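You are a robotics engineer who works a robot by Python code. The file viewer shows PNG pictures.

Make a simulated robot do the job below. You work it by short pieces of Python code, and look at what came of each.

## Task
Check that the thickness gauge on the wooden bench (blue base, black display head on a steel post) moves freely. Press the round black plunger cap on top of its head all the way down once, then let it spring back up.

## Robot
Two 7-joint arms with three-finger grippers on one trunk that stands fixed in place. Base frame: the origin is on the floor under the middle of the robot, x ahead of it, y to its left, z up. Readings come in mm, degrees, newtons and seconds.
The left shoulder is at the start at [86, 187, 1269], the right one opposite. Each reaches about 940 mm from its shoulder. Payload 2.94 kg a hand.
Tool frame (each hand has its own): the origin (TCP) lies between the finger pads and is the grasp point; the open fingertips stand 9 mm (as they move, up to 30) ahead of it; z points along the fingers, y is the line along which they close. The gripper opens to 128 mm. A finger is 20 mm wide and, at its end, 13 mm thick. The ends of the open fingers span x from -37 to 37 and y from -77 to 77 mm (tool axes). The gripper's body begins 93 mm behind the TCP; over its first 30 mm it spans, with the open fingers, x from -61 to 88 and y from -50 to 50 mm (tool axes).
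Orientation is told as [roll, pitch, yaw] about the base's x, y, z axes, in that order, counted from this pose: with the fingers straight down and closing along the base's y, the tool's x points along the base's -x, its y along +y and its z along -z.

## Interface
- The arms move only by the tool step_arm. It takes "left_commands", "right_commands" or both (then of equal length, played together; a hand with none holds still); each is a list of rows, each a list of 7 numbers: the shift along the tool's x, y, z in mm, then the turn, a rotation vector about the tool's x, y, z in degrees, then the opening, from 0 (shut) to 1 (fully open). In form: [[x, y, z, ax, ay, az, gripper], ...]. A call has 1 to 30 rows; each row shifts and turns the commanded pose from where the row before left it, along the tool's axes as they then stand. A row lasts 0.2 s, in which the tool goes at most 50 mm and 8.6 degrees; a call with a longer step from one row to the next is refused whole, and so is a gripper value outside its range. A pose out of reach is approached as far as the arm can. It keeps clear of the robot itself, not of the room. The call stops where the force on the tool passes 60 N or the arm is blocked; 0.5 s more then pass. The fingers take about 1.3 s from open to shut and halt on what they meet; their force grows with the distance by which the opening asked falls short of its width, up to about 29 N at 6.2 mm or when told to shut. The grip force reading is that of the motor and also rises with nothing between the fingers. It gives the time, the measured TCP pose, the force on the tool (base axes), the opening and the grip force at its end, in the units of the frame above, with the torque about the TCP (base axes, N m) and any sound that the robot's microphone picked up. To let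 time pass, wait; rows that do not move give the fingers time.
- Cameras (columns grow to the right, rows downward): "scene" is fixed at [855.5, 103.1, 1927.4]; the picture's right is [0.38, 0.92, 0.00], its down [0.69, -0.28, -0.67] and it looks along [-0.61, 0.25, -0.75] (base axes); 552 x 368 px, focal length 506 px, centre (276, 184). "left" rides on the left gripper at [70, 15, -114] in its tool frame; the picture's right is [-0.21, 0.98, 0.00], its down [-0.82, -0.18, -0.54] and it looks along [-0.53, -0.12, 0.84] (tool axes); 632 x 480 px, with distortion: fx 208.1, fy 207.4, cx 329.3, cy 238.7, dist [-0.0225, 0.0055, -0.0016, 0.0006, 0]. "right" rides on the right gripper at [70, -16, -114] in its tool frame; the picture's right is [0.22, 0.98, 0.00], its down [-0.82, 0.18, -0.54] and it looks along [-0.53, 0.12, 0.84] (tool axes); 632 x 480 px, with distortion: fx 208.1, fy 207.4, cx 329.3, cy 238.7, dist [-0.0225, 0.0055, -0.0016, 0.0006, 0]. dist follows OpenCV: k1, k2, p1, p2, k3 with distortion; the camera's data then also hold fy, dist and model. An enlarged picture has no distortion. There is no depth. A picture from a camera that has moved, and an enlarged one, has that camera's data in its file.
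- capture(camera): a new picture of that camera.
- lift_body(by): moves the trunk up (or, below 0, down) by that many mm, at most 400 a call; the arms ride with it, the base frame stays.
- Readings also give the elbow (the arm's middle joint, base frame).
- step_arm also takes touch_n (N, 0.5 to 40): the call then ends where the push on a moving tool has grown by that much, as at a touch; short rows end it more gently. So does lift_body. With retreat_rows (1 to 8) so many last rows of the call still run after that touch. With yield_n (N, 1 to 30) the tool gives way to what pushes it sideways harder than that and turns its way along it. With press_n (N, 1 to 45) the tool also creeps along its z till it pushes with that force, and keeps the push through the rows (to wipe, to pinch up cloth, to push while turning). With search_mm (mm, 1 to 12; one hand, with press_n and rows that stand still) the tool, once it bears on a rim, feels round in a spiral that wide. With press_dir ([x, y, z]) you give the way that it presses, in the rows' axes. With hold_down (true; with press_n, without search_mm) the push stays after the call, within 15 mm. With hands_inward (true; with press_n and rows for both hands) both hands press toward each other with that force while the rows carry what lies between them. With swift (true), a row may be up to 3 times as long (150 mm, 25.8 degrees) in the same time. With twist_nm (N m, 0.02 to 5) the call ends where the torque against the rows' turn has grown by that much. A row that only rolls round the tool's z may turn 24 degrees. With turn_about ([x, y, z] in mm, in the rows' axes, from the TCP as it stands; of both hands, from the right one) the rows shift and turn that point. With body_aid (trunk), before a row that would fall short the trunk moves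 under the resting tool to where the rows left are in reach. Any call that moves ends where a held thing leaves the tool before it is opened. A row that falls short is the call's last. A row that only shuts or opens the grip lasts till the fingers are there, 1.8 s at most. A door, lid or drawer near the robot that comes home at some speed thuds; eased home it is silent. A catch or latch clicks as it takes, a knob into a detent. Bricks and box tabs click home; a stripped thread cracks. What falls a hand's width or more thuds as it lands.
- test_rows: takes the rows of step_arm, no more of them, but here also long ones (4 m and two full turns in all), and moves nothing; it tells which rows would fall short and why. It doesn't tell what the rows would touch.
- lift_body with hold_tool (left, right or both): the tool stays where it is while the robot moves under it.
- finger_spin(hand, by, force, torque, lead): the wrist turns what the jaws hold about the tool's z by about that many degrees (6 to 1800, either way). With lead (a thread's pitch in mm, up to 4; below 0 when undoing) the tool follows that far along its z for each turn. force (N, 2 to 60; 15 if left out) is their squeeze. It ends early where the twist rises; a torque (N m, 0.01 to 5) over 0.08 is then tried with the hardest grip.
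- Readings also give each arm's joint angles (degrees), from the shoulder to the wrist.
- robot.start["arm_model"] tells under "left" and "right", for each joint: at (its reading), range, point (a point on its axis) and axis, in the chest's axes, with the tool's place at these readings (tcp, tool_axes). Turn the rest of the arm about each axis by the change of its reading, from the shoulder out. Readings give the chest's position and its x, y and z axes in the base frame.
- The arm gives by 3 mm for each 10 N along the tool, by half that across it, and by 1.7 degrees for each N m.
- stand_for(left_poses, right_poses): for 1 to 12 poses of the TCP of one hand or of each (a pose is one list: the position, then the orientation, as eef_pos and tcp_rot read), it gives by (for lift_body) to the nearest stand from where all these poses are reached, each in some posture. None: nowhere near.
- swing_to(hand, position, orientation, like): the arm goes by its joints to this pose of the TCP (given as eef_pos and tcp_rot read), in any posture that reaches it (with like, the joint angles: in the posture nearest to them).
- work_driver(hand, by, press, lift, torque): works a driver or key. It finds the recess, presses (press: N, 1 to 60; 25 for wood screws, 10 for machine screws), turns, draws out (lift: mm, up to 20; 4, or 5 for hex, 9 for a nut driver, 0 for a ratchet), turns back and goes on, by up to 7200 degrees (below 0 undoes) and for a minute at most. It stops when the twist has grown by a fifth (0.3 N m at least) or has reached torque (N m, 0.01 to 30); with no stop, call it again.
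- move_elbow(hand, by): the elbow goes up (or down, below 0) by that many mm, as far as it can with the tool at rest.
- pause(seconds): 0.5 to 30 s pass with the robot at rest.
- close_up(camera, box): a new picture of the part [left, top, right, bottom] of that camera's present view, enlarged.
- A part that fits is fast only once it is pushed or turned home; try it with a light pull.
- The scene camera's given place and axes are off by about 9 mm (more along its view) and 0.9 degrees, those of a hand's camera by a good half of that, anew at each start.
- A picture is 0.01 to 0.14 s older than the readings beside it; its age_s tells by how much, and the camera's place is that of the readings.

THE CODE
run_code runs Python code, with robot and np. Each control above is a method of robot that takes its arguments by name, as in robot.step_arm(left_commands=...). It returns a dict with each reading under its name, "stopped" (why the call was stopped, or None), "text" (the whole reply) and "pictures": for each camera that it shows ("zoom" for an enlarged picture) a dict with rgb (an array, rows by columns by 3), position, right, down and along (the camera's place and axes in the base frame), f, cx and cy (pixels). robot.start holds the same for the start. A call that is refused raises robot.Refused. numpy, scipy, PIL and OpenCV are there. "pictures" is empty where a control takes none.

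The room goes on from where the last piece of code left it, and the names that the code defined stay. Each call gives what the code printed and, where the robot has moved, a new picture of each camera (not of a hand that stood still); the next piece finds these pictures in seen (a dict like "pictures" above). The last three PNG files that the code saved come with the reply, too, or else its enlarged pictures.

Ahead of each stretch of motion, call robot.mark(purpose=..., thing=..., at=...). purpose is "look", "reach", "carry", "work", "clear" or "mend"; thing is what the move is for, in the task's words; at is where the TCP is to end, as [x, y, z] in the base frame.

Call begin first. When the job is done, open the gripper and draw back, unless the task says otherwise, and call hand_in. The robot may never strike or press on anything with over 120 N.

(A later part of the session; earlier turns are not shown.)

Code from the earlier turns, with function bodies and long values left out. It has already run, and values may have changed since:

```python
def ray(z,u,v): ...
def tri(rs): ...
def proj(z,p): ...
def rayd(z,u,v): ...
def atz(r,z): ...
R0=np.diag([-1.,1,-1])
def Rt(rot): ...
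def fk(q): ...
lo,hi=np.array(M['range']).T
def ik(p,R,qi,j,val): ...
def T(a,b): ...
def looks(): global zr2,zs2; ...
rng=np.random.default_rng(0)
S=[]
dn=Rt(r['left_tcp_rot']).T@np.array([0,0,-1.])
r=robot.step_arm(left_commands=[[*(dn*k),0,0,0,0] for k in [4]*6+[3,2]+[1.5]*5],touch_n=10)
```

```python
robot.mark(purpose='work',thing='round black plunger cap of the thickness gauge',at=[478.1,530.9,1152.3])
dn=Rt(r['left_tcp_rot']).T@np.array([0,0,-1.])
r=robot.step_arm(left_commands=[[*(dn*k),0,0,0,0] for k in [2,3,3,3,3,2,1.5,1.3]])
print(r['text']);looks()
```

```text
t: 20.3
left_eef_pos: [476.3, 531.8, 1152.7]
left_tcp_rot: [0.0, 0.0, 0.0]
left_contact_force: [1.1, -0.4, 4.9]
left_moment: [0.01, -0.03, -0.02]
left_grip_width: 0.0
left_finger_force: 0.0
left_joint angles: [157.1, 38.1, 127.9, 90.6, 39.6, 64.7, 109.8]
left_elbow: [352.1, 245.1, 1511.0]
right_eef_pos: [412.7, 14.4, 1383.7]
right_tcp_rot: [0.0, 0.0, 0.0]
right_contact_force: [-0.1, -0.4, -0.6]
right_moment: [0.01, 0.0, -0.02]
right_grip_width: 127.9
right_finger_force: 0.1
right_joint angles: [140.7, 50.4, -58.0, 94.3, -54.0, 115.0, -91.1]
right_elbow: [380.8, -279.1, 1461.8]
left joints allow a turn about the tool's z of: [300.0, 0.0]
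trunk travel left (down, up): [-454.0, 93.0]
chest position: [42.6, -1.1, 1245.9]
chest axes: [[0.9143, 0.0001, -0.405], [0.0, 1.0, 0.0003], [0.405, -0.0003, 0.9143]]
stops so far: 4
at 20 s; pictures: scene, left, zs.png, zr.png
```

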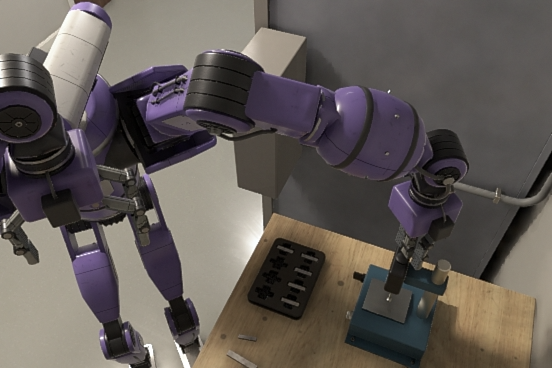

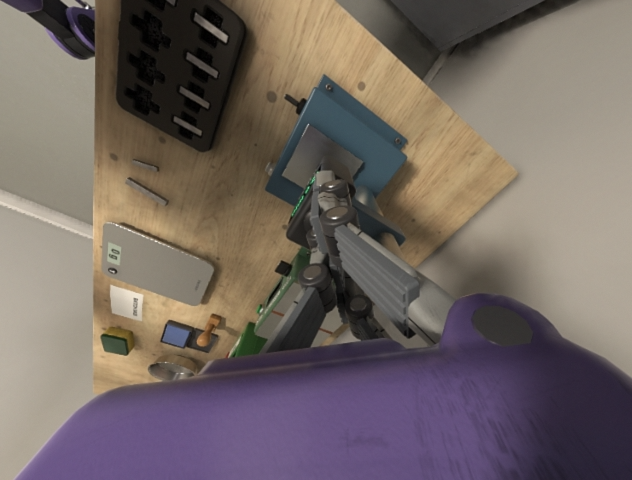

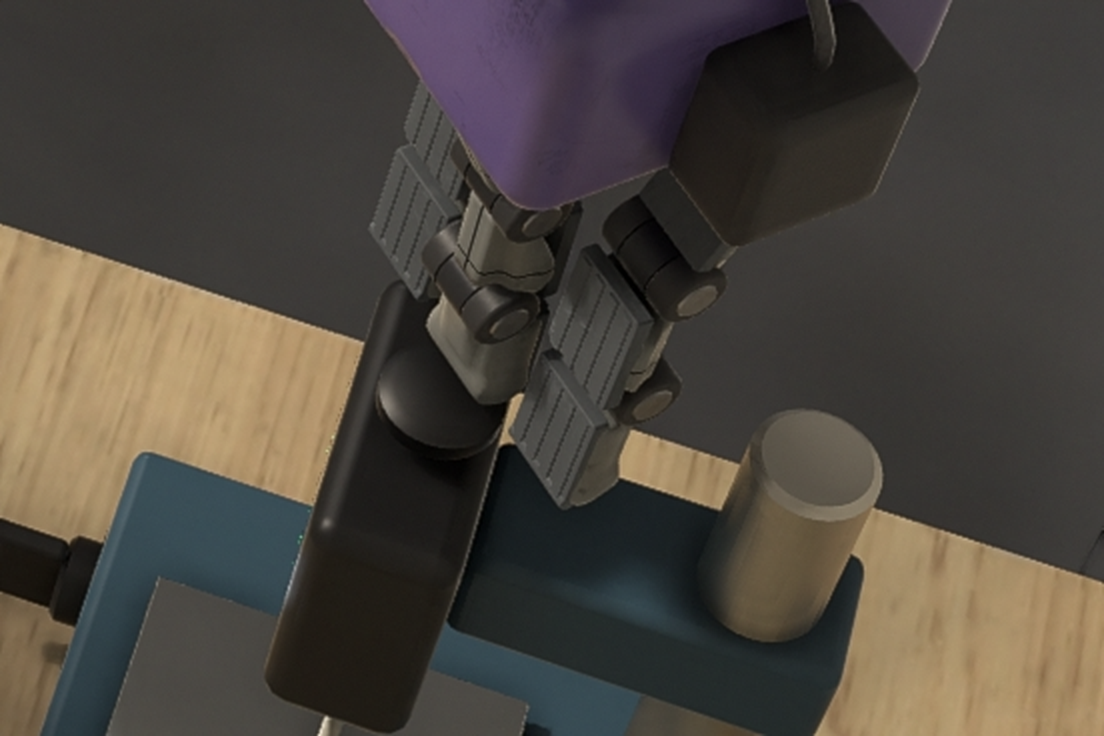

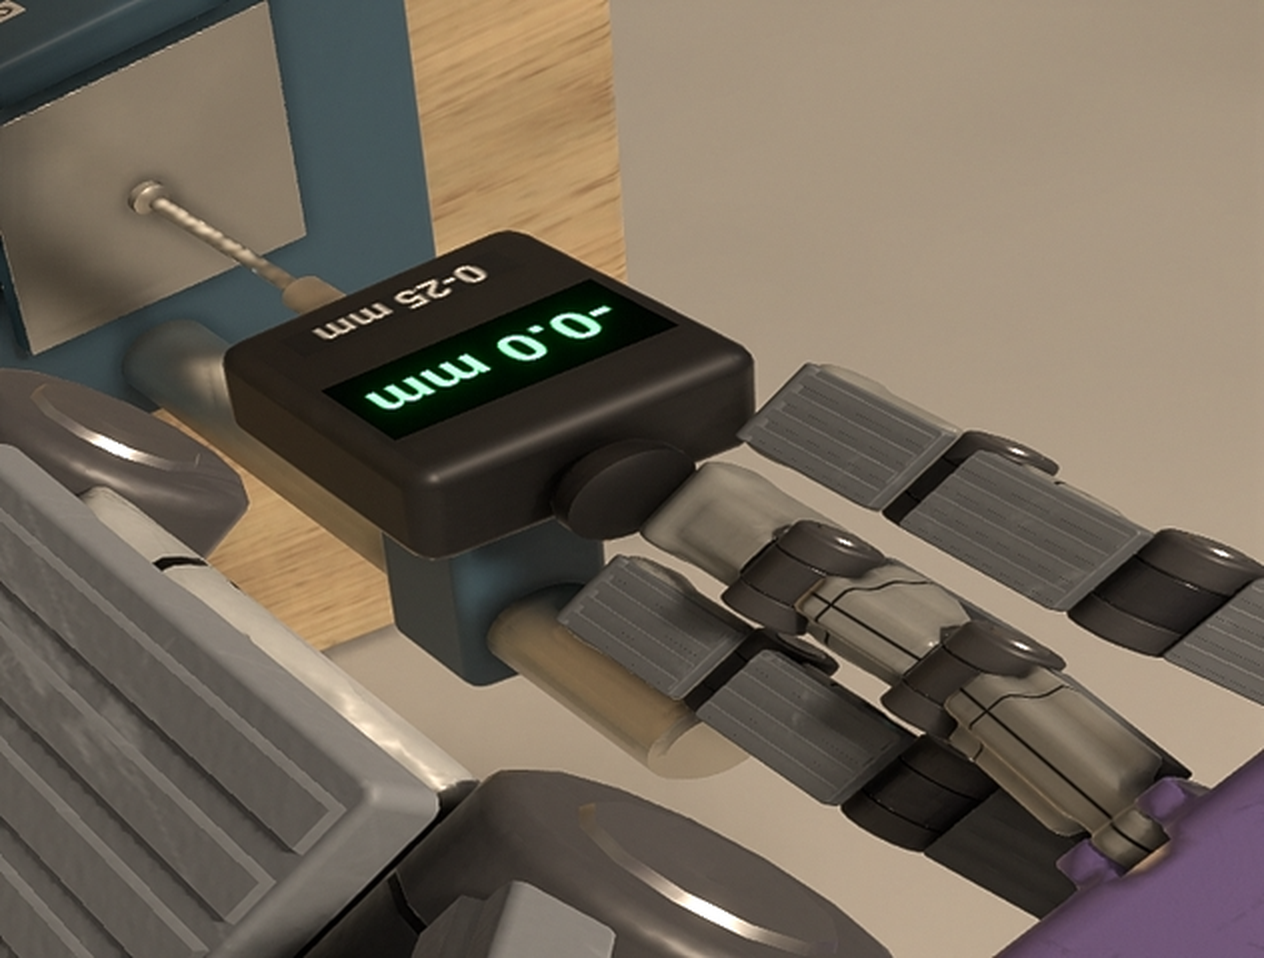

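```python
up=Rt(r['left_tcp_rot']).T@np.array([0,0,1.])
ks=[6,12,16,20,22,22,16,10,4];gs=[0,0,0,0,1,1,1,1,1]
rows=[[*(up*k),0,0,0,g] for k,g in zip(ks,gs)]
t=robot.test_rows(left_commands=rows)['text'];print(t)
if t.startswith('every'):
    robot.mark(purpose='clear',thing='round black plunger cap of the thickness gauge',at=(np.array(r['left_eef_pos'])+[0,0,sum(ks)]).tolist())
    r=robot.step_arm(left_commands=rows)
    print(r['text']);looks()
```

```text
every row is in reach
t: 24.8
left_eef_pos: [479.1, 531.0, 1279.3]
left_tcp_rot: [-0.2, 0.1, 0.0]
left_contact_force: [-0.6, -0.3, -0.8]
left_moment: [-0.01, 0.01, 0.01]
left_grip_width: 127.4
left_finger_force: 0.0
left_joint angles: [157.1, 33.8, 112.9, 79.2, 43.4, 86.0, 108.7]
left_elbow: [350.9, 221.5, 1518.8]
right_eef_pos: [412.8, 14.8, 1383.7]
right_tcp_rot: [0.0, 0.0, 0.0]
right_contact_force: [-0.8, -0.3, 0.2]
right_moment: [-0.02, 0.0, -0.01]
right_grip_width: 127.9
right_finger_force: 0.1
right_joint angles: [140.5, 50.4, -58.0, 94.5, -54.1, 114.9, -91.2]
right_elbow: [385.4, -282.0, 1464.2]
left joints allow a turn about the tool's z of: [290.0, 0.0]
trunk travel left (down, up): [-454.0, 93.0]
chest position: [42.2, 0.1, 1248.5]
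chest axes: [[0.915, 0.0, -0.4035], [0.0, 1.0, 0.0], [0.4035, 0.0, 0.915]]
stops so far: 4
at 25 s; pictures: scene, left, zs.png, zr.png
```

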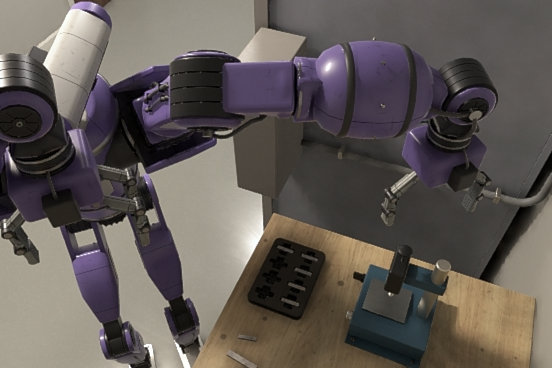

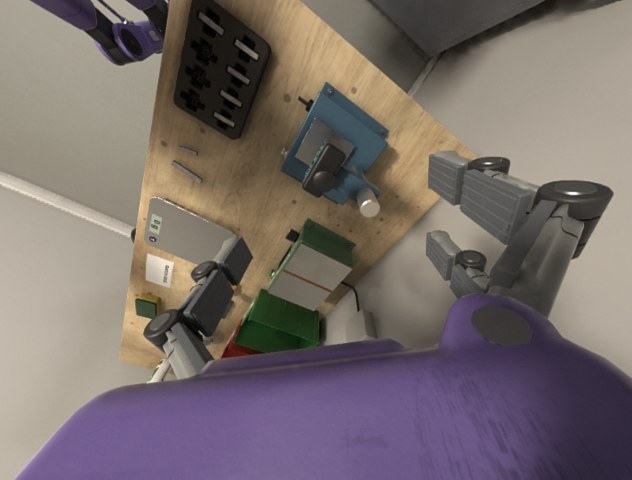

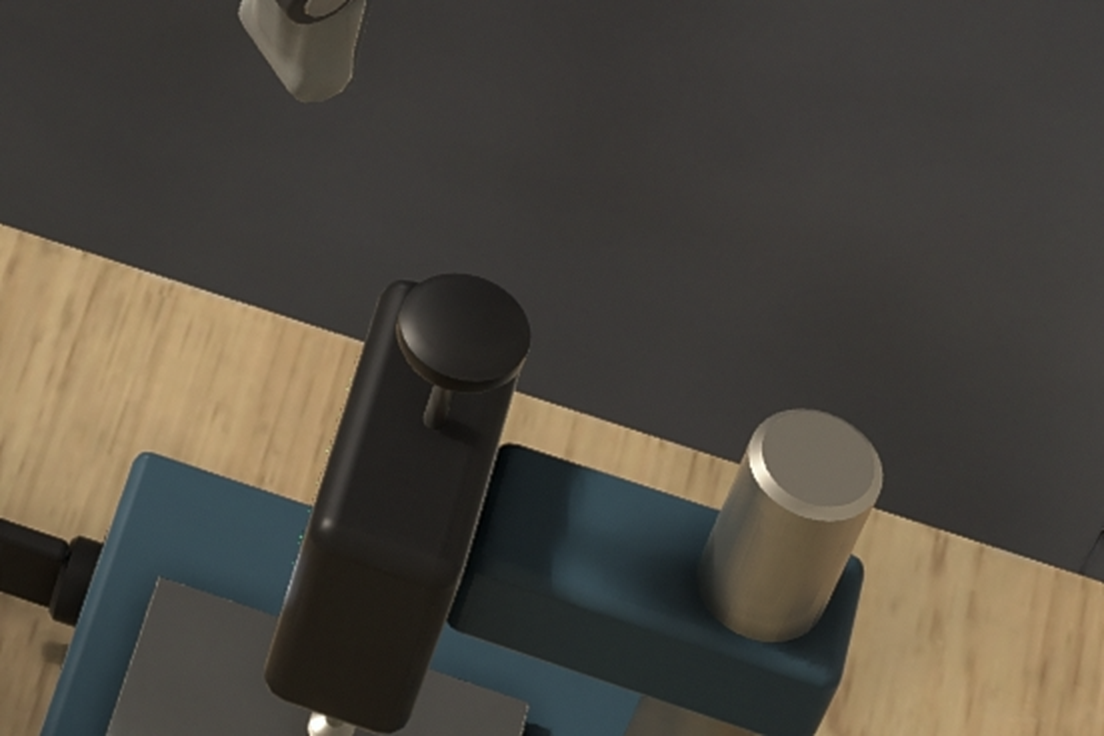

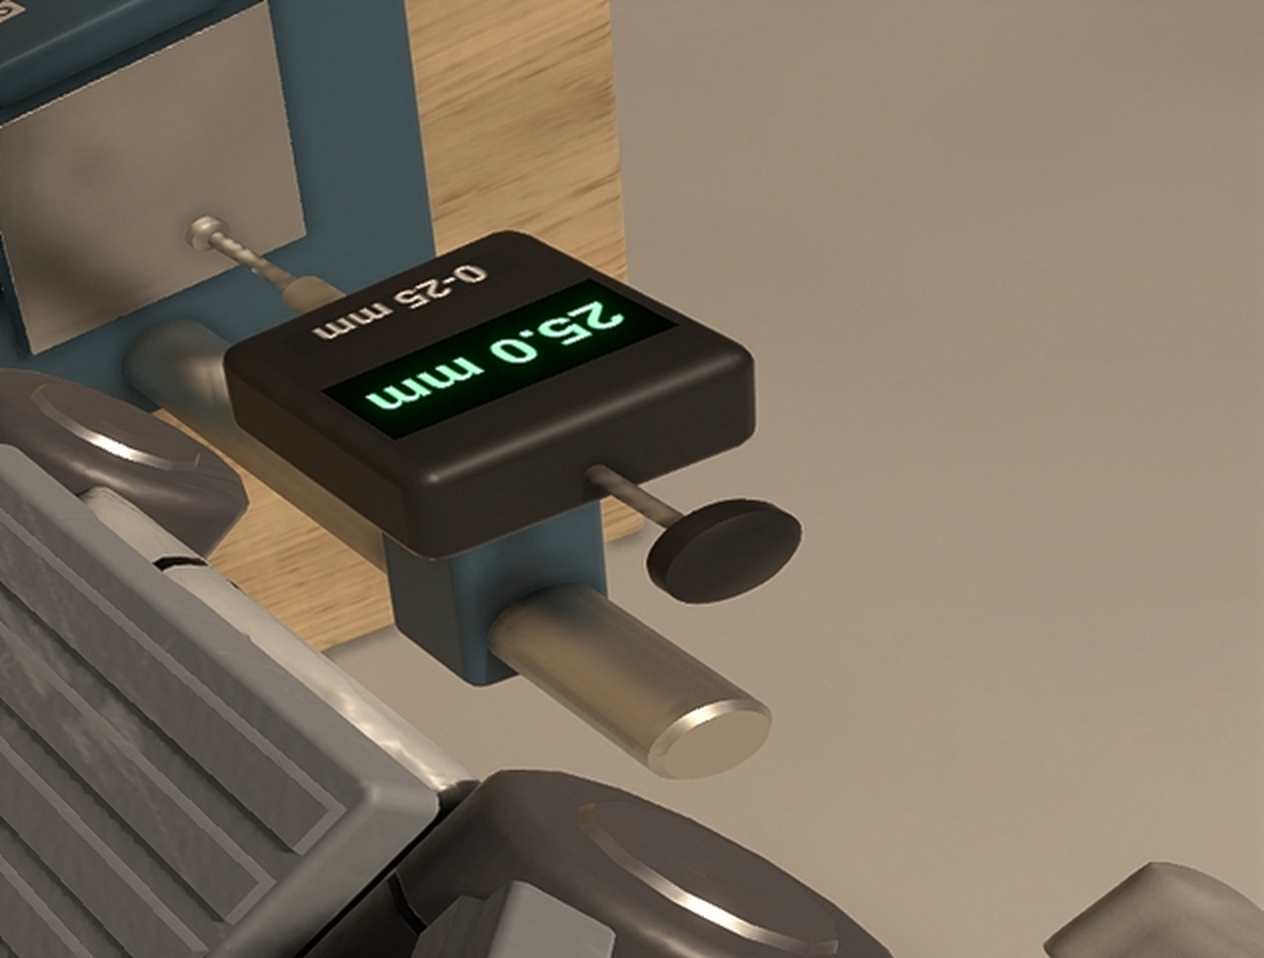

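Request:
hand_in()

```text
Handed in.
```

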